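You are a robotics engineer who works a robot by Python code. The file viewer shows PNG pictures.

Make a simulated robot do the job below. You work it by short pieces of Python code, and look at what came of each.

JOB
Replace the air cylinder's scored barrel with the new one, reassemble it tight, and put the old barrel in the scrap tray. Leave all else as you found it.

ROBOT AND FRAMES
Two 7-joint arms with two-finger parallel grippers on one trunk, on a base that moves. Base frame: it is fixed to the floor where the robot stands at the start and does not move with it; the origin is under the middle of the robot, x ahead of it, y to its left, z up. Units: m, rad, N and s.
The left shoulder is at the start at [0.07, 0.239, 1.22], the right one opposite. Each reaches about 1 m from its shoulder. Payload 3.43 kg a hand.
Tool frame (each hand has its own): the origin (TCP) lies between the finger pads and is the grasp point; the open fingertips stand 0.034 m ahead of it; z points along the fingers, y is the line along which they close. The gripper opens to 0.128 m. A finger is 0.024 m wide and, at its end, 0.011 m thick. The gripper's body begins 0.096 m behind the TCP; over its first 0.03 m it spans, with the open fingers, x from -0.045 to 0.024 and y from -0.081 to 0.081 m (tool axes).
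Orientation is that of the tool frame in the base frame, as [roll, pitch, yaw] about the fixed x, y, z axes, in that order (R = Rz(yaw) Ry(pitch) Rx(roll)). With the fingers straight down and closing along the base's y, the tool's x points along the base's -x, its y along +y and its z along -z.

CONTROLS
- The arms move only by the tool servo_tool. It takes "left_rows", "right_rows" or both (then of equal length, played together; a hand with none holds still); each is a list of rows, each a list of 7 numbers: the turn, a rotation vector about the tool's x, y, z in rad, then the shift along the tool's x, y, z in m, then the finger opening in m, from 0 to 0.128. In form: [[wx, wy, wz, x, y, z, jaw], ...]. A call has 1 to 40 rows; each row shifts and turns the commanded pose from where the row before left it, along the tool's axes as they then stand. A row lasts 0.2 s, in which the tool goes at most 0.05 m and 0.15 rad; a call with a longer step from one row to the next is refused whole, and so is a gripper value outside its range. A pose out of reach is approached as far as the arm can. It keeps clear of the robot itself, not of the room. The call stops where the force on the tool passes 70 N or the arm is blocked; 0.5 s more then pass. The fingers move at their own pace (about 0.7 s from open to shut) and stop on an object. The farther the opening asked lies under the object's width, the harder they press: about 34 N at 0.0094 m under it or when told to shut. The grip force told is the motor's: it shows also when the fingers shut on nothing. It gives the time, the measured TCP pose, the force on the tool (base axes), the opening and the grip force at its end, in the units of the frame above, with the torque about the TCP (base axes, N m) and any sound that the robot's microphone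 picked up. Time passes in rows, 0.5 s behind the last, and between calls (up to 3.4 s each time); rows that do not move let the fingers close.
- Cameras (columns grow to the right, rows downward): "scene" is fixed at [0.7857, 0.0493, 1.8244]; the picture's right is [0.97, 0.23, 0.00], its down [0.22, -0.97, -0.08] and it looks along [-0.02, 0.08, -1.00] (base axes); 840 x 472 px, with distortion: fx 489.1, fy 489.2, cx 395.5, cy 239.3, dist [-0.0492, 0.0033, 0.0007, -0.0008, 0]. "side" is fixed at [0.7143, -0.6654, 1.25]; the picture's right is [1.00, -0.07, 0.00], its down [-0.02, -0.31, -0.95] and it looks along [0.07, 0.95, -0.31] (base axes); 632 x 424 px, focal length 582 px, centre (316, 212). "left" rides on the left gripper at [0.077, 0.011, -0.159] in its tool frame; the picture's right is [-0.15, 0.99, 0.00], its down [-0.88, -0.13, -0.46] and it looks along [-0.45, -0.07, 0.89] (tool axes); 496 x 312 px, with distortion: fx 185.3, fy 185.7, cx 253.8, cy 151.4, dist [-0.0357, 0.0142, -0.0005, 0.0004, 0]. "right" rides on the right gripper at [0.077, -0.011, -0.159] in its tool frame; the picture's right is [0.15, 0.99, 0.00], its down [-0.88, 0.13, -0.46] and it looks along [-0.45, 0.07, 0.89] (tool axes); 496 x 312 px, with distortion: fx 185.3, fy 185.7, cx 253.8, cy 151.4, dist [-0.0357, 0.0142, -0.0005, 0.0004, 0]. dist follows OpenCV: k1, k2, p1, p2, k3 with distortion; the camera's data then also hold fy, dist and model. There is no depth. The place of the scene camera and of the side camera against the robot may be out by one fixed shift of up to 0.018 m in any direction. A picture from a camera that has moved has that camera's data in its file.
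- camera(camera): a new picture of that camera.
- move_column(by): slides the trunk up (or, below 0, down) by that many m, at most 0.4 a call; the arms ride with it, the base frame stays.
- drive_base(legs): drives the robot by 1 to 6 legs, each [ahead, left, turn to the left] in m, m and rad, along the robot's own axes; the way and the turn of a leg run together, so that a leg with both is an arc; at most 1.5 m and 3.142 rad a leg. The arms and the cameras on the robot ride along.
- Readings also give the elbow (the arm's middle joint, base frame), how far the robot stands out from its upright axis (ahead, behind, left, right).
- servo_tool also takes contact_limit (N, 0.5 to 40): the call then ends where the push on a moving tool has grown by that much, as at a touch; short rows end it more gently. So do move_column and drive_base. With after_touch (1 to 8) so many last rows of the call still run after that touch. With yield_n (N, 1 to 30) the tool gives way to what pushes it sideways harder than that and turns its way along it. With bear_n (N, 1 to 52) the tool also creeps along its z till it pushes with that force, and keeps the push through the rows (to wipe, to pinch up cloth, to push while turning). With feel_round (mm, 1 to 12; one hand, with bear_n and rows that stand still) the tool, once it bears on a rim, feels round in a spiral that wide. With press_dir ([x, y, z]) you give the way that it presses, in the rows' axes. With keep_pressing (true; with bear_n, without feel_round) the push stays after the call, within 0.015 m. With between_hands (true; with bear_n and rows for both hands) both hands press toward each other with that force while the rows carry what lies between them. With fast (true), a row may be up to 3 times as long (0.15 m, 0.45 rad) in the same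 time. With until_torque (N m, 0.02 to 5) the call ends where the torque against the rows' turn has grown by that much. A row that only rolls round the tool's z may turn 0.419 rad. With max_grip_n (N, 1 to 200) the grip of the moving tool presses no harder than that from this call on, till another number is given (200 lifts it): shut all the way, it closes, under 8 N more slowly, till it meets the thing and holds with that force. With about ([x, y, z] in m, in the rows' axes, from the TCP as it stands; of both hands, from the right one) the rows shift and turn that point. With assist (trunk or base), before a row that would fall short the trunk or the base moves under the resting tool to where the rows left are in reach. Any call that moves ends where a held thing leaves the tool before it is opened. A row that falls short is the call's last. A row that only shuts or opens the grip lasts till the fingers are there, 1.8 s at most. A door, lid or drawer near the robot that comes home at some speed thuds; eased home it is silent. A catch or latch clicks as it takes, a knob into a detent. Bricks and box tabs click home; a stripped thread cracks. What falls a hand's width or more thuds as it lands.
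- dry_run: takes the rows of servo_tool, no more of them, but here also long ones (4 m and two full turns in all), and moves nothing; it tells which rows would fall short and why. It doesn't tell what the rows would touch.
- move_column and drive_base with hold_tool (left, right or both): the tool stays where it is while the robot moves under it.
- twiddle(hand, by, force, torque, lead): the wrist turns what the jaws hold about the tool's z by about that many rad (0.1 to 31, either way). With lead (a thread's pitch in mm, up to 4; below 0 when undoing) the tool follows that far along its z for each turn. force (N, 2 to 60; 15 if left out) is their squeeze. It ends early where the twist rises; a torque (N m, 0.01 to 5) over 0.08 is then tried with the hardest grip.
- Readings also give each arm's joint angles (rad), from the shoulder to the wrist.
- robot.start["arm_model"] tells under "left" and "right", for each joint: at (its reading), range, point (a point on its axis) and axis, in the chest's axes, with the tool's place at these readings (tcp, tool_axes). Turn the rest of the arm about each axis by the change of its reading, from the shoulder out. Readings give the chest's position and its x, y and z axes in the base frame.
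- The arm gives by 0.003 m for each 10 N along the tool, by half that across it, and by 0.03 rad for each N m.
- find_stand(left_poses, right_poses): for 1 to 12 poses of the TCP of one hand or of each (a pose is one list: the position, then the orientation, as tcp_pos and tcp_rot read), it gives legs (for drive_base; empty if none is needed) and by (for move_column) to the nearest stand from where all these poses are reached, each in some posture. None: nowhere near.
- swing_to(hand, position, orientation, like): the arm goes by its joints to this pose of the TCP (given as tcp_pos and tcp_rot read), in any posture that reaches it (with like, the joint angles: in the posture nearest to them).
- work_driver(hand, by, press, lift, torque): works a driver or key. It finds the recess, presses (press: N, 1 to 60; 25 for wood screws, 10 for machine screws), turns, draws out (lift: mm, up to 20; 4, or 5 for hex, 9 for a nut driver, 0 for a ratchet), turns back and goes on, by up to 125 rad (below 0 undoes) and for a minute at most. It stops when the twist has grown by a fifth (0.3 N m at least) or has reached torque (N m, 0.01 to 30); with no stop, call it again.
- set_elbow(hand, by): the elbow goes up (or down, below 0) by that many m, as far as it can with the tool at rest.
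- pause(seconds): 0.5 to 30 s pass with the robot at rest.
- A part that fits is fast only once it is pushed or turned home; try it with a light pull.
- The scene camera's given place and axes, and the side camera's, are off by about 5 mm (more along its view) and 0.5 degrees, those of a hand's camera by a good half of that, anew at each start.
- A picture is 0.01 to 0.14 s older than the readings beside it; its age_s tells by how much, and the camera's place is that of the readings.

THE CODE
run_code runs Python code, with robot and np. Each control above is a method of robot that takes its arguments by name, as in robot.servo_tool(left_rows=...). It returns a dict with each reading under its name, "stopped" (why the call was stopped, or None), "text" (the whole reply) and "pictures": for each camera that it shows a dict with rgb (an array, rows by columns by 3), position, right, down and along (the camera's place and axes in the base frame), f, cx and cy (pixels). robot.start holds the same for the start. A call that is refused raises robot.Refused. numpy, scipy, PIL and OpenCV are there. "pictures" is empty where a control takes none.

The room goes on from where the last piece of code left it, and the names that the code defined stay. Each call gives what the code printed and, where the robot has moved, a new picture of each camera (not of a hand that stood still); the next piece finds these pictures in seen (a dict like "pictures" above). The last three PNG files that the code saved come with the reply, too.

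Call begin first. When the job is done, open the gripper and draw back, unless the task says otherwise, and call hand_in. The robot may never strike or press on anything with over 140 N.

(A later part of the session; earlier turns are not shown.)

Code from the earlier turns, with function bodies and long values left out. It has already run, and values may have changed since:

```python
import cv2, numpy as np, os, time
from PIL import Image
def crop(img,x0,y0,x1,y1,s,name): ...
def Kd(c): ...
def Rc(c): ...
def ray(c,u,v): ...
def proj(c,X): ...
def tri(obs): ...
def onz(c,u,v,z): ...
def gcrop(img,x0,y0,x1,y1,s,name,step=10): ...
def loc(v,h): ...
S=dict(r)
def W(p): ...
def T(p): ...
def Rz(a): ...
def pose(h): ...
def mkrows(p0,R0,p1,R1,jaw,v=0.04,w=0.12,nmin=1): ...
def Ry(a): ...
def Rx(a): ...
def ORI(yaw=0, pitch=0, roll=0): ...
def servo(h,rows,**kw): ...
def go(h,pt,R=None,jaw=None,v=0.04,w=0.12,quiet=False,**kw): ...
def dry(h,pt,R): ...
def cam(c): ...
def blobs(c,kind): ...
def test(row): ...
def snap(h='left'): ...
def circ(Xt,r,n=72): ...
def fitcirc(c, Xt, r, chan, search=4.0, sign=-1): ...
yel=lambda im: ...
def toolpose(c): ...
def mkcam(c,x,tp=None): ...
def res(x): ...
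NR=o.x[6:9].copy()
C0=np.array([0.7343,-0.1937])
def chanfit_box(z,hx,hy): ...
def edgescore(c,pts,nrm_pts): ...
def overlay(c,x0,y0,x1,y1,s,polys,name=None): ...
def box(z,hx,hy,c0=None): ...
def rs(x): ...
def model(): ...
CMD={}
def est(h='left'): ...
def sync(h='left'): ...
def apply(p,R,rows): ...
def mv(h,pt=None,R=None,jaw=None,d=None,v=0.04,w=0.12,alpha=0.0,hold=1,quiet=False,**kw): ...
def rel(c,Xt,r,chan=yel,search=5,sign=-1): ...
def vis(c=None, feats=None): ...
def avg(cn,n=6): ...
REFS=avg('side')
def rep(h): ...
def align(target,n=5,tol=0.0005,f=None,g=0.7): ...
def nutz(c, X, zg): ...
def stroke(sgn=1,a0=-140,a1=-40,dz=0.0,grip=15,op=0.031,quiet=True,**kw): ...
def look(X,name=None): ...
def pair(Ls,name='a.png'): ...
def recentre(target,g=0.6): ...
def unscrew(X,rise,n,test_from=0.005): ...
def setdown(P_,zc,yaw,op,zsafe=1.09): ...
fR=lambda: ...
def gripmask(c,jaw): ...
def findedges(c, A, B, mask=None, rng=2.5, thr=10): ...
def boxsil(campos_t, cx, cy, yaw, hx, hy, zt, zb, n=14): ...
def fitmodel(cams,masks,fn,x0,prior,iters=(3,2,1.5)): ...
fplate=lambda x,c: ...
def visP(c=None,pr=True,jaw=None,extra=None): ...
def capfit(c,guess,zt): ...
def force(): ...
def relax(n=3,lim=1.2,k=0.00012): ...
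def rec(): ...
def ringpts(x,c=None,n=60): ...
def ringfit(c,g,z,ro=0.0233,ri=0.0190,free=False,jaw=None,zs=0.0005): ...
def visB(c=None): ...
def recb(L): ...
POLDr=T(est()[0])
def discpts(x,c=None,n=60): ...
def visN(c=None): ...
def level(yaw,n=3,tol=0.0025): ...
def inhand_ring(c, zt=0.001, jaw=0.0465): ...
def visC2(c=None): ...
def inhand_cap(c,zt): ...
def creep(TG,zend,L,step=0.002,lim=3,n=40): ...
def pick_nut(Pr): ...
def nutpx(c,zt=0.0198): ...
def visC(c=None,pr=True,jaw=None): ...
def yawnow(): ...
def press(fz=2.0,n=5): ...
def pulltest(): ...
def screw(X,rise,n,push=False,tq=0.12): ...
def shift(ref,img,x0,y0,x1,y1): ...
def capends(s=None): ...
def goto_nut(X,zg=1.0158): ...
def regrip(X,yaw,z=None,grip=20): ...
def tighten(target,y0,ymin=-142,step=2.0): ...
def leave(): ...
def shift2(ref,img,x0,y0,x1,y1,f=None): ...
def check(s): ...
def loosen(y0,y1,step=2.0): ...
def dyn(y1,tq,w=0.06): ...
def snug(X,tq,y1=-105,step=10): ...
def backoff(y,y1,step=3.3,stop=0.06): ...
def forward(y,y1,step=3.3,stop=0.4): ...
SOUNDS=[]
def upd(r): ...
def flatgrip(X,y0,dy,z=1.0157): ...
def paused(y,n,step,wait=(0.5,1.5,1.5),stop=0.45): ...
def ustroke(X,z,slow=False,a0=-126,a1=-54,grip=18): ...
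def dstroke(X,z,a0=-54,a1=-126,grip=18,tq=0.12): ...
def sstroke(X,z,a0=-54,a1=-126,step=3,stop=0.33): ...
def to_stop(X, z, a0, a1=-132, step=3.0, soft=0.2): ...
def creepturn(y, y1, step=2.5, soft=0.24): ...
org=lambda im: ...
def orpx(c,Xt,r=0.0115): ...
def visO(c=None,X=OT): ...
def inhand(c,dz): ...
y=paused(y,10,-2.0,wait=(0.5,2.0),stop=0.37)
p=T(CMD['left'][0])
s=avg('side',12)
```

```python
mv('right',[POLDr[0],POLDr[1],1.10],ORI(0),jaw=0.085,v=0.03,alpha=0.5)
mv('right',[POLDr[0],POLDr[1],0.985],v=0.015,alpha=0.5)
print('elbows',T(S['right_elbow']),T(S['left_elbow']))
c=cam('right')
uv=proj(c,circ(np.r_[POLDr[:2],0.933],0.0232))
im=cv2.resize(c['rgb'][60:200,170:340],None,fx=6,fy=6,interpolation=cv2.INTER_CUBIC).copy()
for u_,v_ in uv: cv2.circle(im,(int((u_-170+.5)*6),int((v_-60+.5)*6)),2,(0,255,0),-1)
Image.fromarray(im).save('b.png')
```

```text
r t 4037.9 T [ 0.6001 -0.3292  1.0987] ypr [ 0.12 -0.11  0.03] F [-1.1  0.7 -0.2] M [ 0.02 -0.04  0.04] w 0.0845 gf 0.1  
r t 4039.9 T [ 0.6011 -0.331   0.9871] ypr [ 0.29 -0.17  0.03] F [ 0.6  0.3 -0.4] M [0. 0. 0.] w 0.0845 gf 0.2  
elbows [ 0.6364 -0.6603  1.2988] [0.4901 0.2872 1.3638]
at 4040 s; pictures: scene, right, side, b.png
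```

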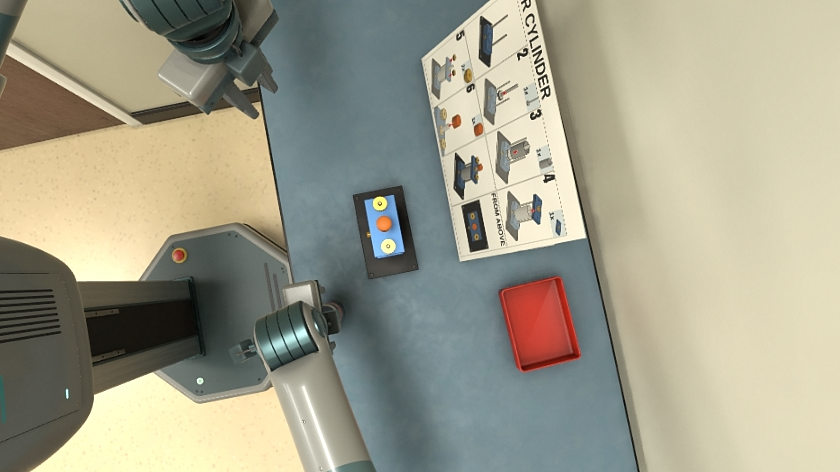

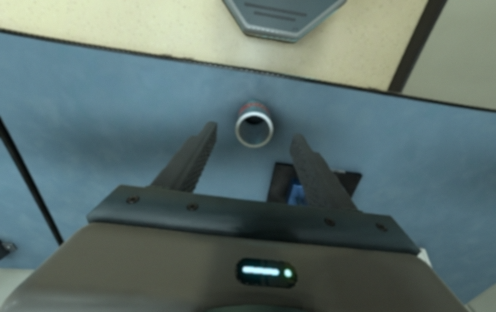

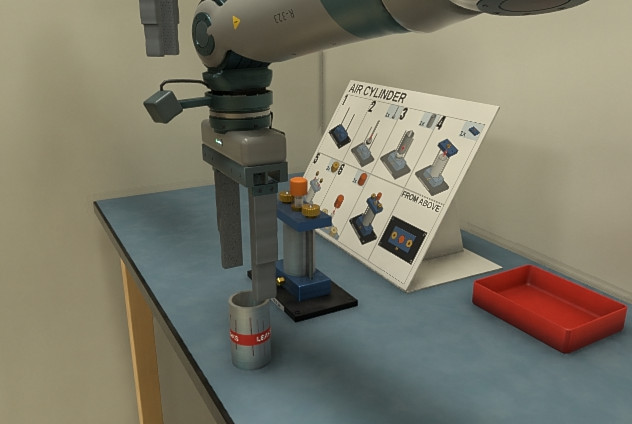

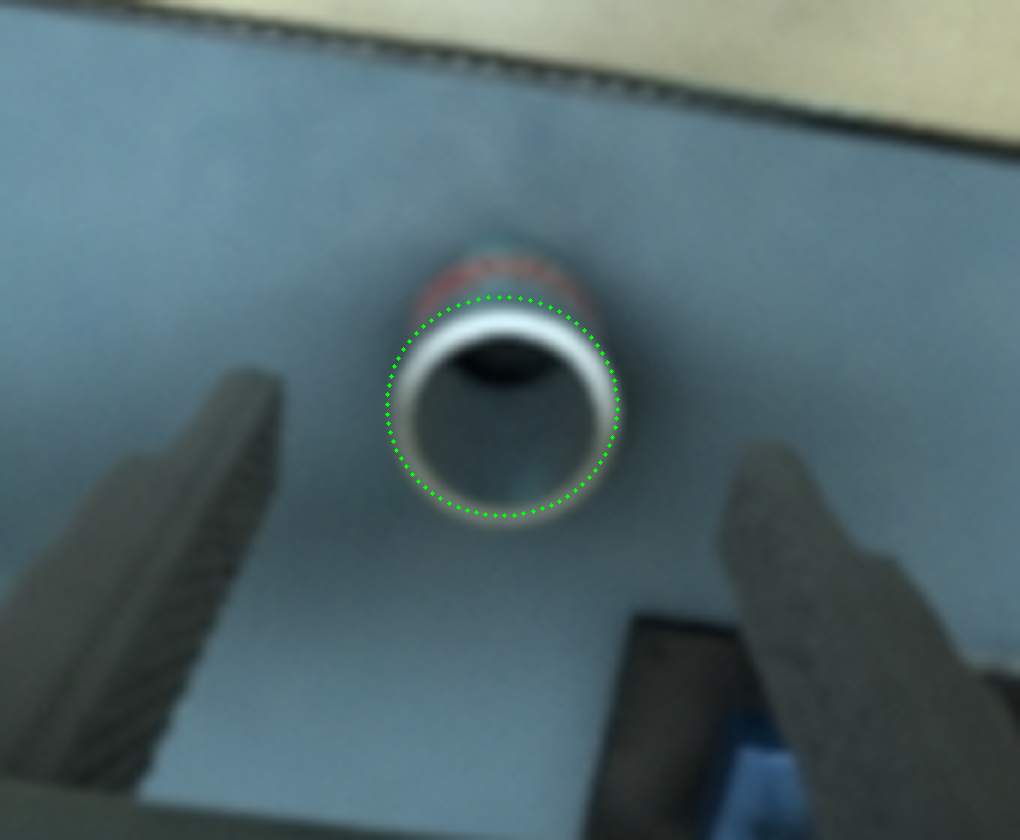

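```python
r=mv('right',[POLDr[0]+0.001,POLDr[1],0.930],v=0.006,contact_limit=4,jaw=0.07)
assert not r['stopped']
mv('right',jaw=0.052,hold=3,quiet=True)
mv('right',jaw=0.0,hold=6,max_grip_n=22)
zgB=T(pose('right')[0])[2]
mv('right',d=[0,0,0.015],v=0.004)
mv('right',d=[0,0,0.075],v=0.015,alpha=0.5)
print(zgB)
for pt in ([0.988,-0.421,1.0],[0.98,-0.425,1.0],[0.975,-0.425,0.99]):
    print(pt); dry('right',pt,ORI(0))
```

```text
r t 4042.6 T [ 0.6016 -0.3309  0.9306] ypr [ 0.29 -0.06 -0.09] F [-0.6 -0.1 -0.1] M [ 0.    0.01 -0.01] w 0.0701 gf 0.1  
r t 4045.5 T [ 0.6014 -0.3308  0.9308] ypr [ 0.23  0.   -0.21] F [ 0.3 -0.3  1.6] M [ 0.07 -0.05  0.  ] w 0.0465 gf 19.9  
r t 4046.7 T [ 0.6007 -0.3312  0.9428] ypr [ 0.23  0.11 -0.21] F [ 0.7  0.3 -0.8] M [-0.02 -0.   -0.02] w 0.0465 gf 19.7  
r t 4048.1 T [ 0.6035 -0.3301  1.0201] ypr [ 0.23  0.   -0.21] F [-0.3 -0.7 -0.9] M [-0.01  0.02  0.  ] w 0.0465 gf 20.1  
0.9308
[0.988, -0.421, 1.0]
every row is in reach
[0.98, -0.425, 1.0]
every row is in reach
[0.975, -0.425, 0.99]
every row is in reach
at 4048 s; pictures: scene, right, side
```

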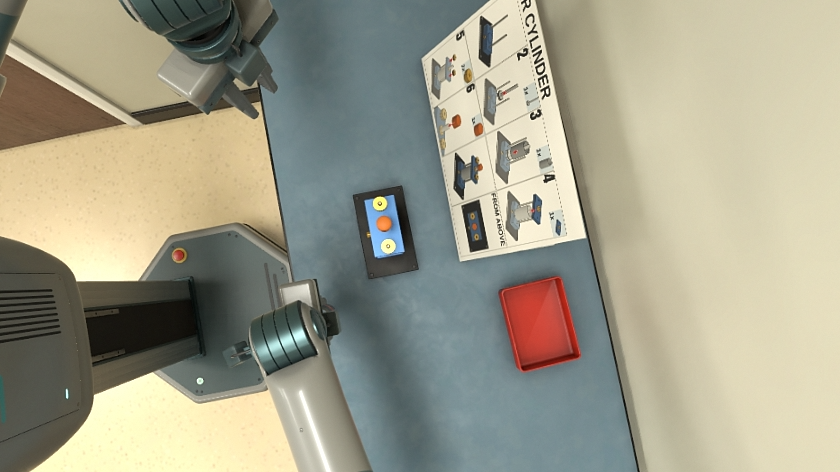

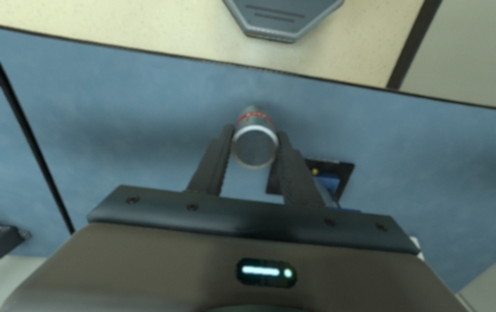

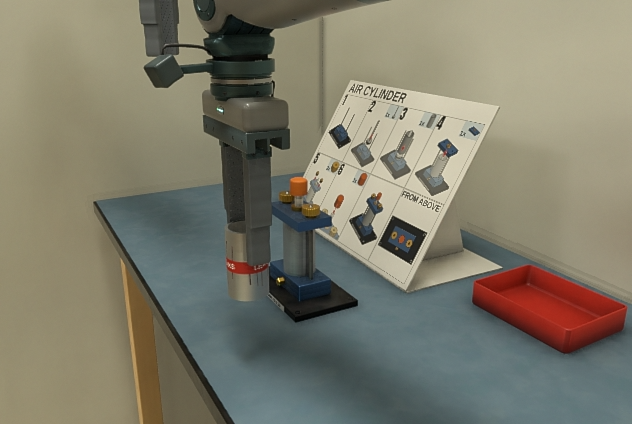

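```python
mv('right',[0.62,-0.44,1.02],v=0.02,alpha=0.5)
r=upd(robot.drive_base(legs=[[0.05,0,0]])); print(r['stopped'],r.get('heard'))
sync('right');sync('left');rep('right');rep('left')
dry('right',[0.988,-0.421,0.93],ORI(0))
mv('right',[0.85,-0.43,1.02],ORI(0),v=0.025,alpha=0.5)
mv('right',[0.986,-0.421,1.00],ORI(0),v=0.015,alpha=0.5)
print('elbows',T(S['right_elbow']),T(S['left_elbow']))
c=cam('right');gcrop(c['rgb'],150,50,360,220,5,'b.png')
```

```text
r t 4049.9 T [ 0.6183 -0.4404  1.0194] ypr [ 0.23  0.11 -0.21] F [-0.8 -1.1 -0.4] M [ 0.03 -0.    0.  ] w 0.0465 gf 19.9  
None None
r t 4051.7 T [ 0.6653 -0.4402  1.021 ] ypr [ 0.23 -0.11 -0.21] F [ 1.2  1.1 -0.8] M [ 0.01 -0.01  0.02] w 0.0465 gf 20.0  
l t 4051.7 T [ 0.6503 -0.0192  1.2198] ypr [-45.21   0.06   0.03] F [-0.6  0.4 -0.3] M [ 0.01 -0.01  0.01] w 0.0315 gf 0.1  
every row is in reach
r t 4053.9 T [ 0.8488 -0.4284  1.0195] ypr [ 0.23  0.   -0.32] F [-0.8 -0.2 -1. ] M [-0.01 -0.01  0.02] w 0.0465 gf 19.5  
r t 4056.3 T [ 0.9888 -0.4215  0.9989] ypr [-0.34 -0.17  0.15] F [ 0.3  1.1 -1.9] M [-0.04  0.01  0.03] w 0.0465 gf 20.6  
elbows [ 0.6967 -0.6036  1.2818] [0.5392 0.2895 1.3649]
at 4056 s; pictures: scene, right, left, side, b.png
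```

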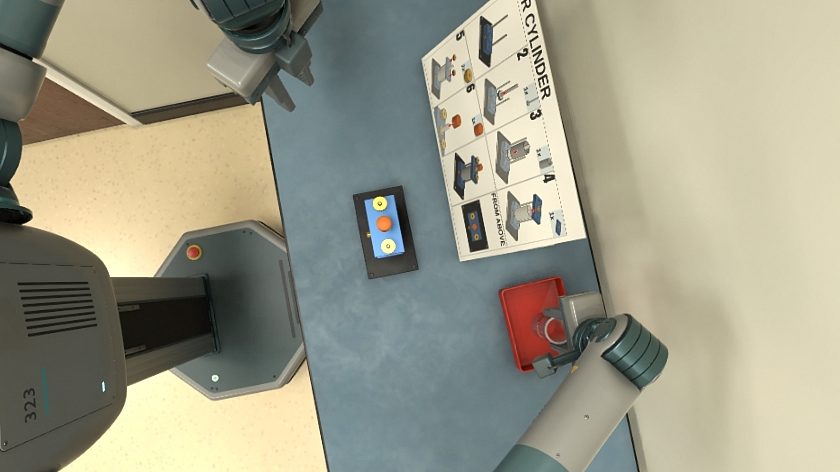

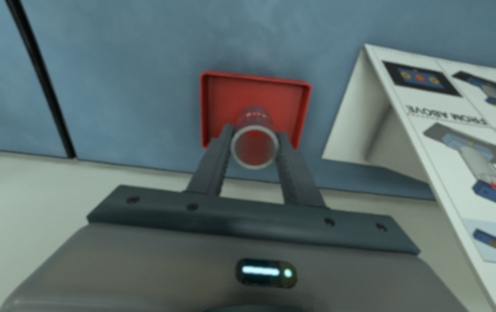

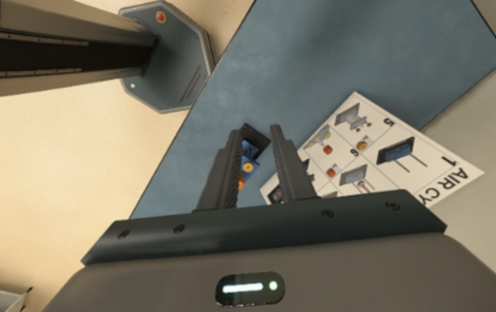

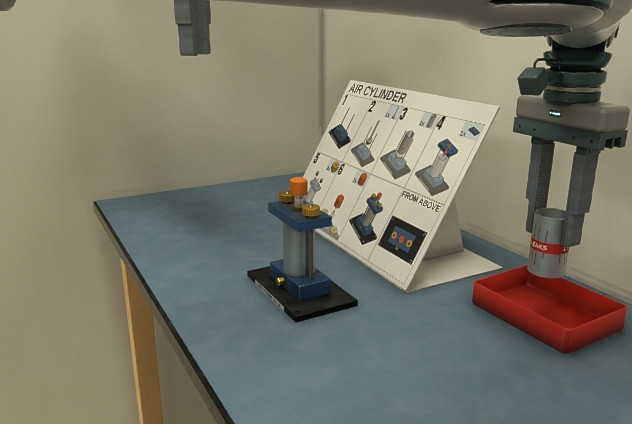

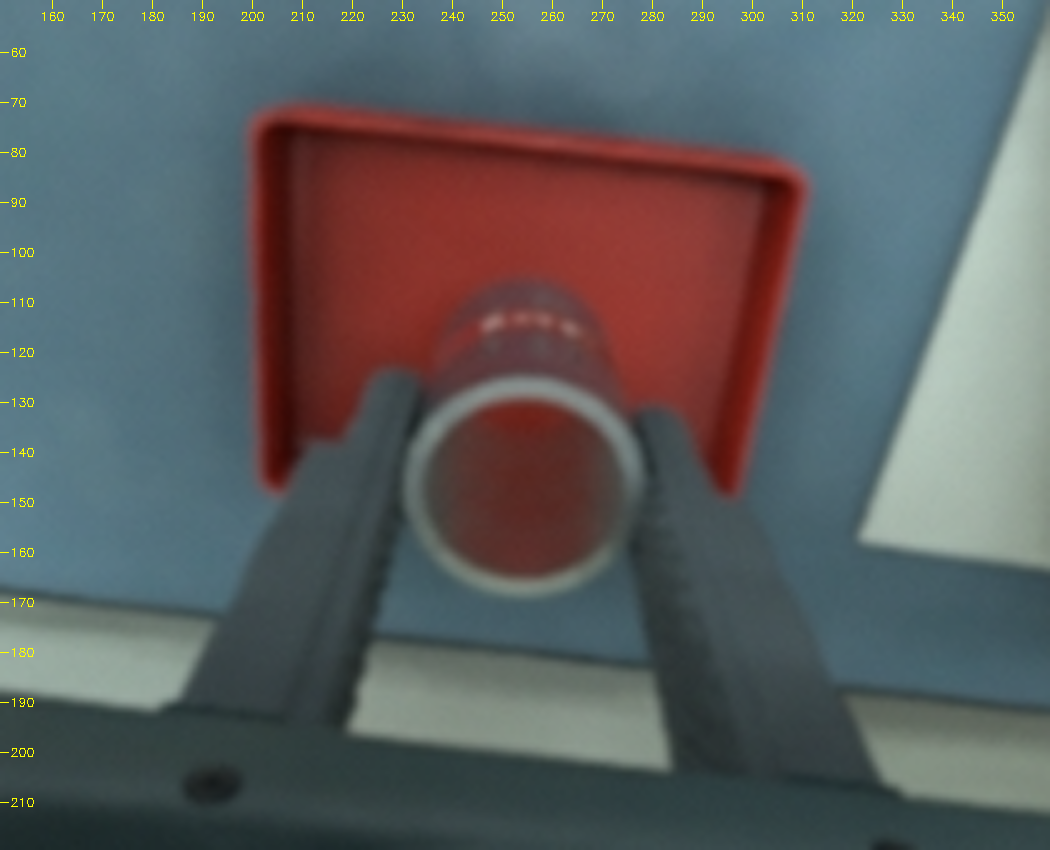

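```python
r=mv('right',[0.986,-0.421,0.945],v=0.008,contact_limit=4)
if not r['stopped']:
    r=mv('right',d=[0,0,-0.02],v=0.001,contact_limit=3)
upd(robot.pause(seconds=1.0)); rep('right')
s=avg('side',4);gcrop(np.clip(s['rgb'],0,255).astype(np.uint8),460,200,632,360,5,'a.png')
```

```text
r t 4059.1 T [ 0.9873 -0.4203  0.9432] ypr [-0.34 -0.23  0.15] F [-1.  -0.2 -0.6] M [ 0.   -0.02  0.02] w 0.0465 gf 20.3  
r t 4062.4 T [ 0.9883 -0.4205  0.9343] ypr [-0.34 -0.23  0.15] F [ 0.7 -0.1  1.1] M [-0.03  0.01  0.02] w 0.0465 gf 20.0 STOP stopped in row 14 (right hand): the force on the tool changed by as much as was asked; the commanded pose now  
r t 4063.4 T [ 0.9883 -0.4206  0.9343] ypr [-0.34 -0.23  0.15] F [ 0.3 -0.1  0.8] M [-0.02  0.03  0.01] w 0.0465 gf 20.1
at 4063 s; pictures: scene, right, side, a.png
```

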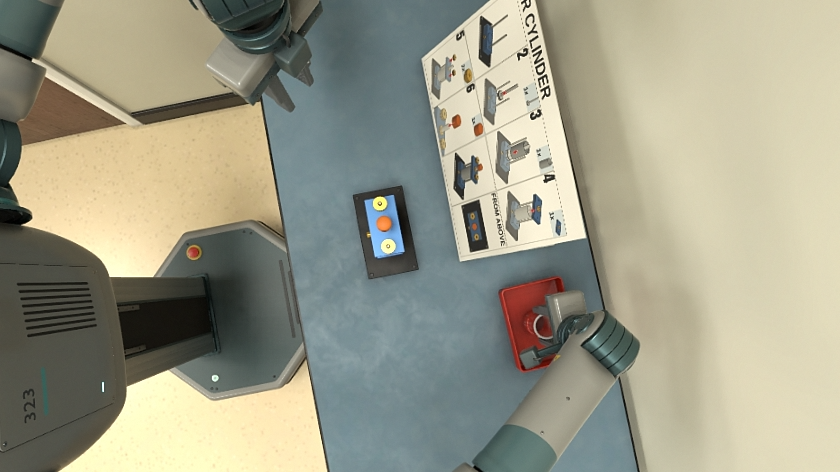

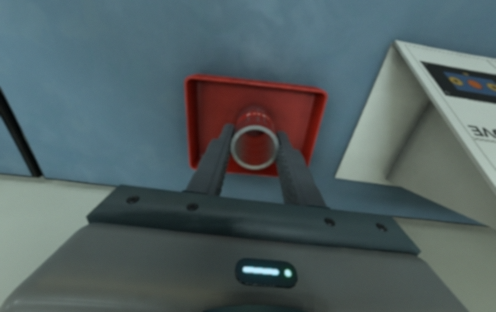

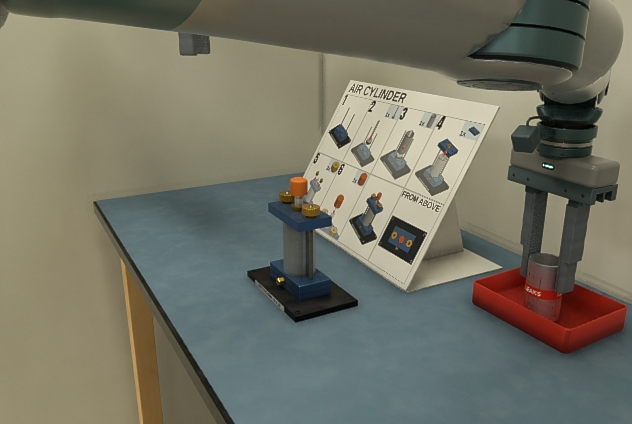

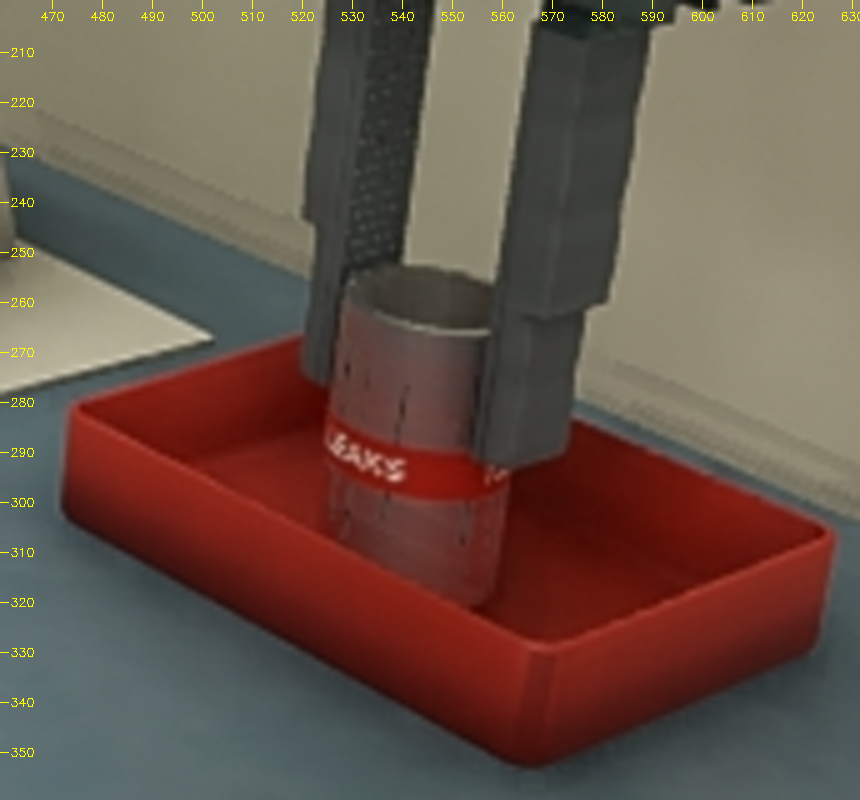

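```python
mv('right',jaw=0.07,hold=6)
mv('right',d=[0,0,0.03],v=0.008)
mv('right',d=[0,0,0.08],v=0.02,alpha=0.5)
mv('right',[0.80,-0.50,1.14],v=0.025,alpha=0.5)
mv('right',[0.67,-0.55,1.22],v=0.025,alpha=0.5,jaw=0.1)
print(T(S['right_elbow']),SOUNDS)
s=avg('side',12);check(s);capends(s);print('orange',shift2(REFS,s,286,173,310,198))
sc_=avg('scene',6)
Image.fromarray(np.hstack([robot.start['pictures']['scene']['rgb'][:,240:660],np.clip(sc_['rgb'],0,255).astype(np.uint8)[:,240:660]])).resize((1680,944),Image.BICUBIC).save('a.png')
Image.fromarray(np.hstack([robot.start['pictures']['side']['rgb'],np.clip(s['rgb'],0,255).astype(np.uint8)])).save('b.png')
```

```text
r t 4065.2 T [ 0.9888 -0.4204  0.9342] ypr [-0.34 -0.17  0.03] F [ 0.1  0.1 -0. ] M [ 0.03 -0.    0.  ] w 0.0705 gf 0.0  
r t 4066.4 T [ 0.9888 -0.4212  0.9644] ypr [-0.34 -0.17  0.03] F [ 0.5 -0.1 -0.9] M [-0.   -0.01 -0.01] w 0.0705 gf 0.0  
r t 4067.7 T [ 0.9873 -0.4199  1.0435] ypr [-0.34 -0.23  0.03] F [-0.6 -0.4 -0.1] M [ 0.   -0.04  0.02] w 0.0705 gf 0.0  
r t 4071.3 T [ 0.7983 -0.5032  1.1392] ypr [-0.34 -0.06  0.26] F [0.2 0.9 0.1] M [-0.02  0.01  0.  ] w 0.0705 gf 0.1  
r t 4073.5 T [ 0.6701 -0.5514  1.2213] ypr [-0.22  0.11  0.15] F [-0.3 -0.7 -0.6] M [0. 0. 0.] w 0.1007 gf 0.0  
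[ 0.5368 -0.8575  1.3884] [(3953.5, 'snap')]
nut R right -0.26 up -0.01 mm (cc 0.996)
nut L right -0.06 up -0.17 mm (cc 0.997)
cap R right -0.20 up 0.02 mm (cc 0.999)
cap L right 0.61 up -0.39 mm (cc 0.996)
base right 0.06 up -0.02 mm (cc 0.999)
cap rise mm: right end (np.float64(-0.07), np.float64(1.0)) (np.float64(-0.07), np.float64(0.997)) left end (np.float64(-0.07), np.float64(0.995))
orange right 0.44 up -0.38 mm (cc 0.997)
at 4073 s; pictures: scene, right, side, a.png, b.png
```

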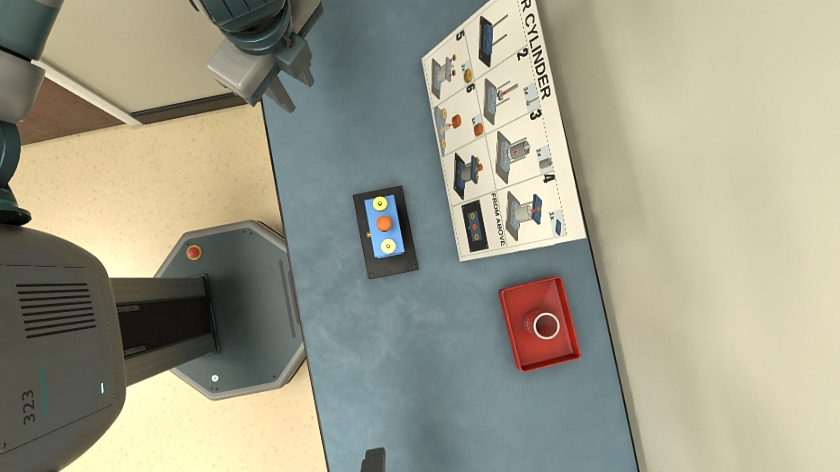

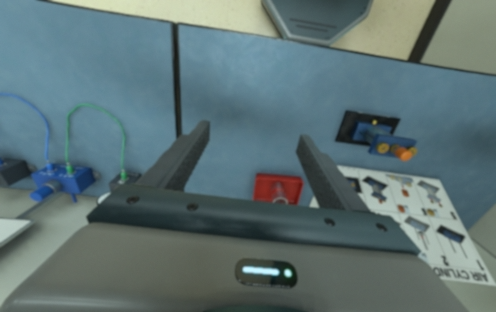

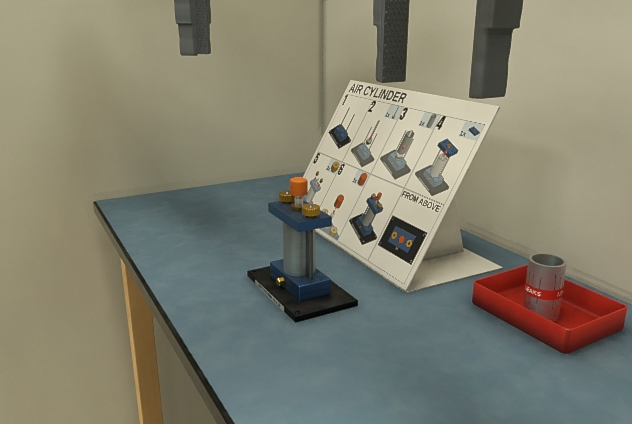

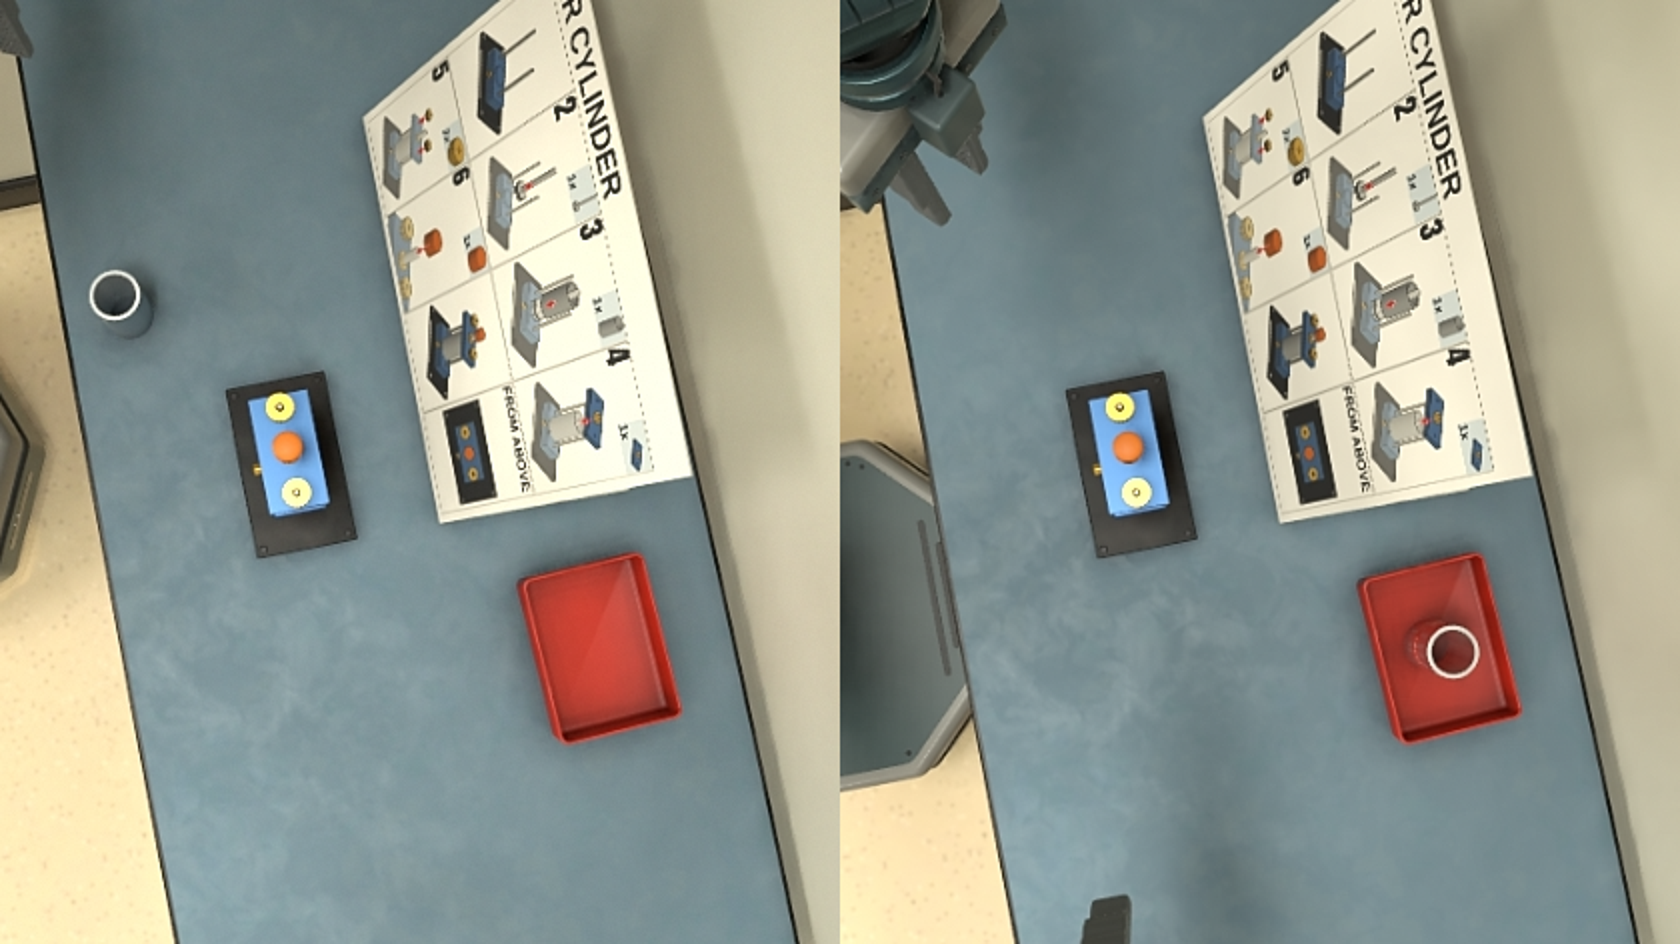

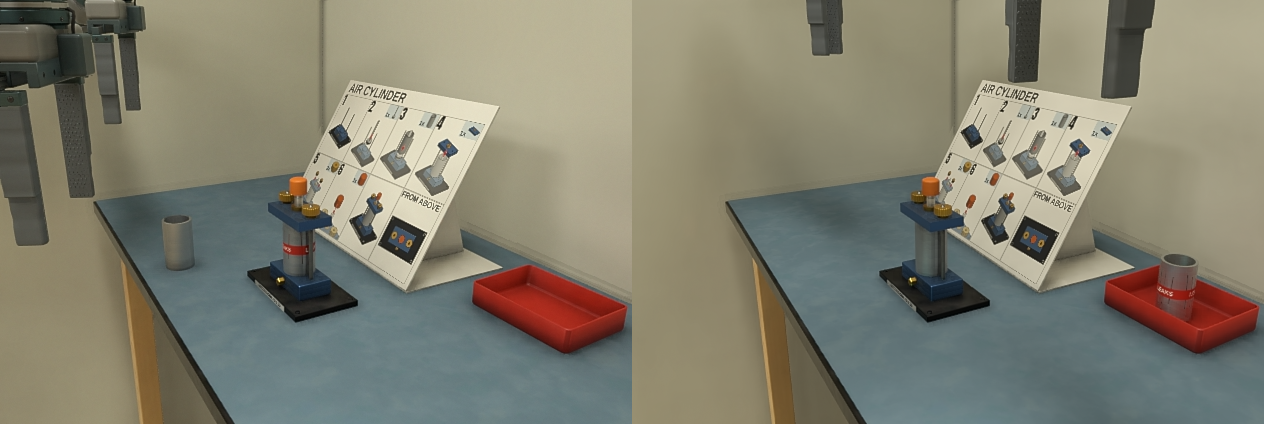

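```python
mv('left',jaw=0.128,hold=5,quiet=True); mv('right',jaw=0.128,hold=5,quiet=True)
r=upd(robot.drive_base(legs=[[-0.06,0,0]])); print(r['stopped'])
sync('left');sync('right')
upd(robot.pause(seconds=20)); rep('left');rep('right')
s=avg('side',12);check(s);capends(s);print('orange',shift2(REFS,s,286,173,310,198));print(SOUNDS)
```

```text
None
l t 4098.8 T [ 0.5915 -0.0184  1.2186] ypr [-45.21   0.23  -0.15] F [-0.  0.  0.] M [ 0.01 -0.01 -0.03] w 0.1278 gf 0.0  
r t 4098.8 T [ 0.6101 -0.5517  1.2208] ypr [-0.11  0.06  0.32] F [ 0. -0. -0.] M [-0.01  0.02  0.  ] w 0.1281 gf 0.0  
nut R right -0.28 up -0.00 mm (cc 0.997)
nut L right -0.08 up -0.20 mm (cc 0.997)
cap R right -0.20 up 0.00 mm (cc 0.999)
cap L right 0.63 up -0.30 mm (cc 0.995)
base right 0.01 up 0.05 mm (cc 0.999)
cap rise mm: right end (np.float64(-0.07), np.float64(1.0)) (np.float64(-0.07), np.float64(0.996)) left end (np.float64(0.07), np.float64(0.993))
orange right 0.44 up -0.40 mm (cc 0.997)
[(3953.5, 'snap')]
at 4099 s; pictures: scene, right, left, side
```

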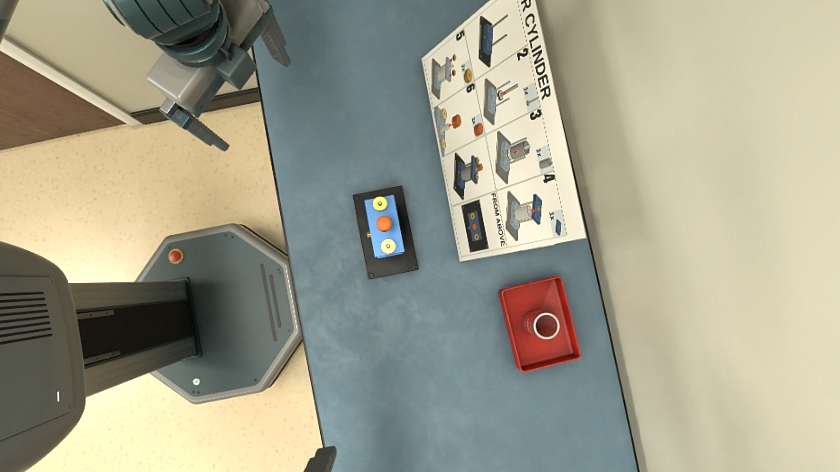

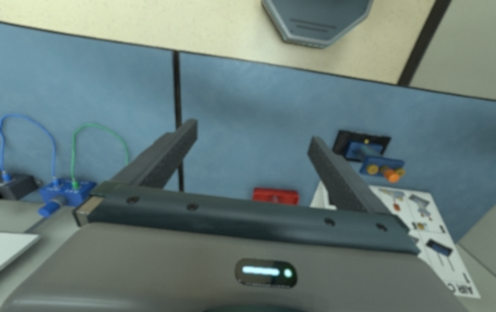

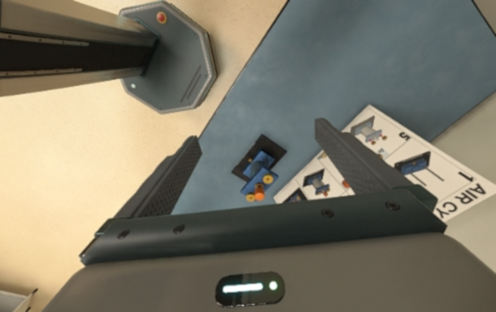

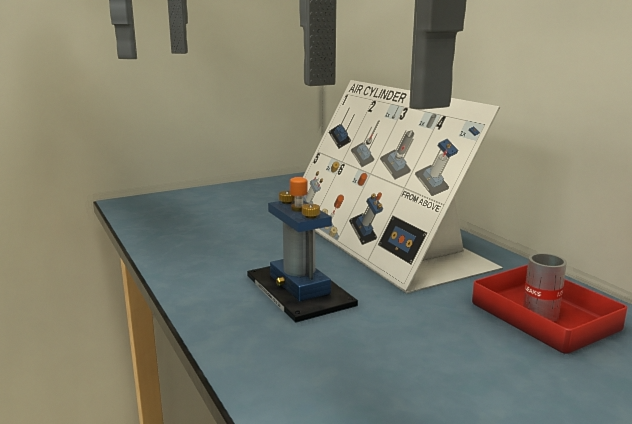

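Request:
hand_in()

```text
Handed in.
```

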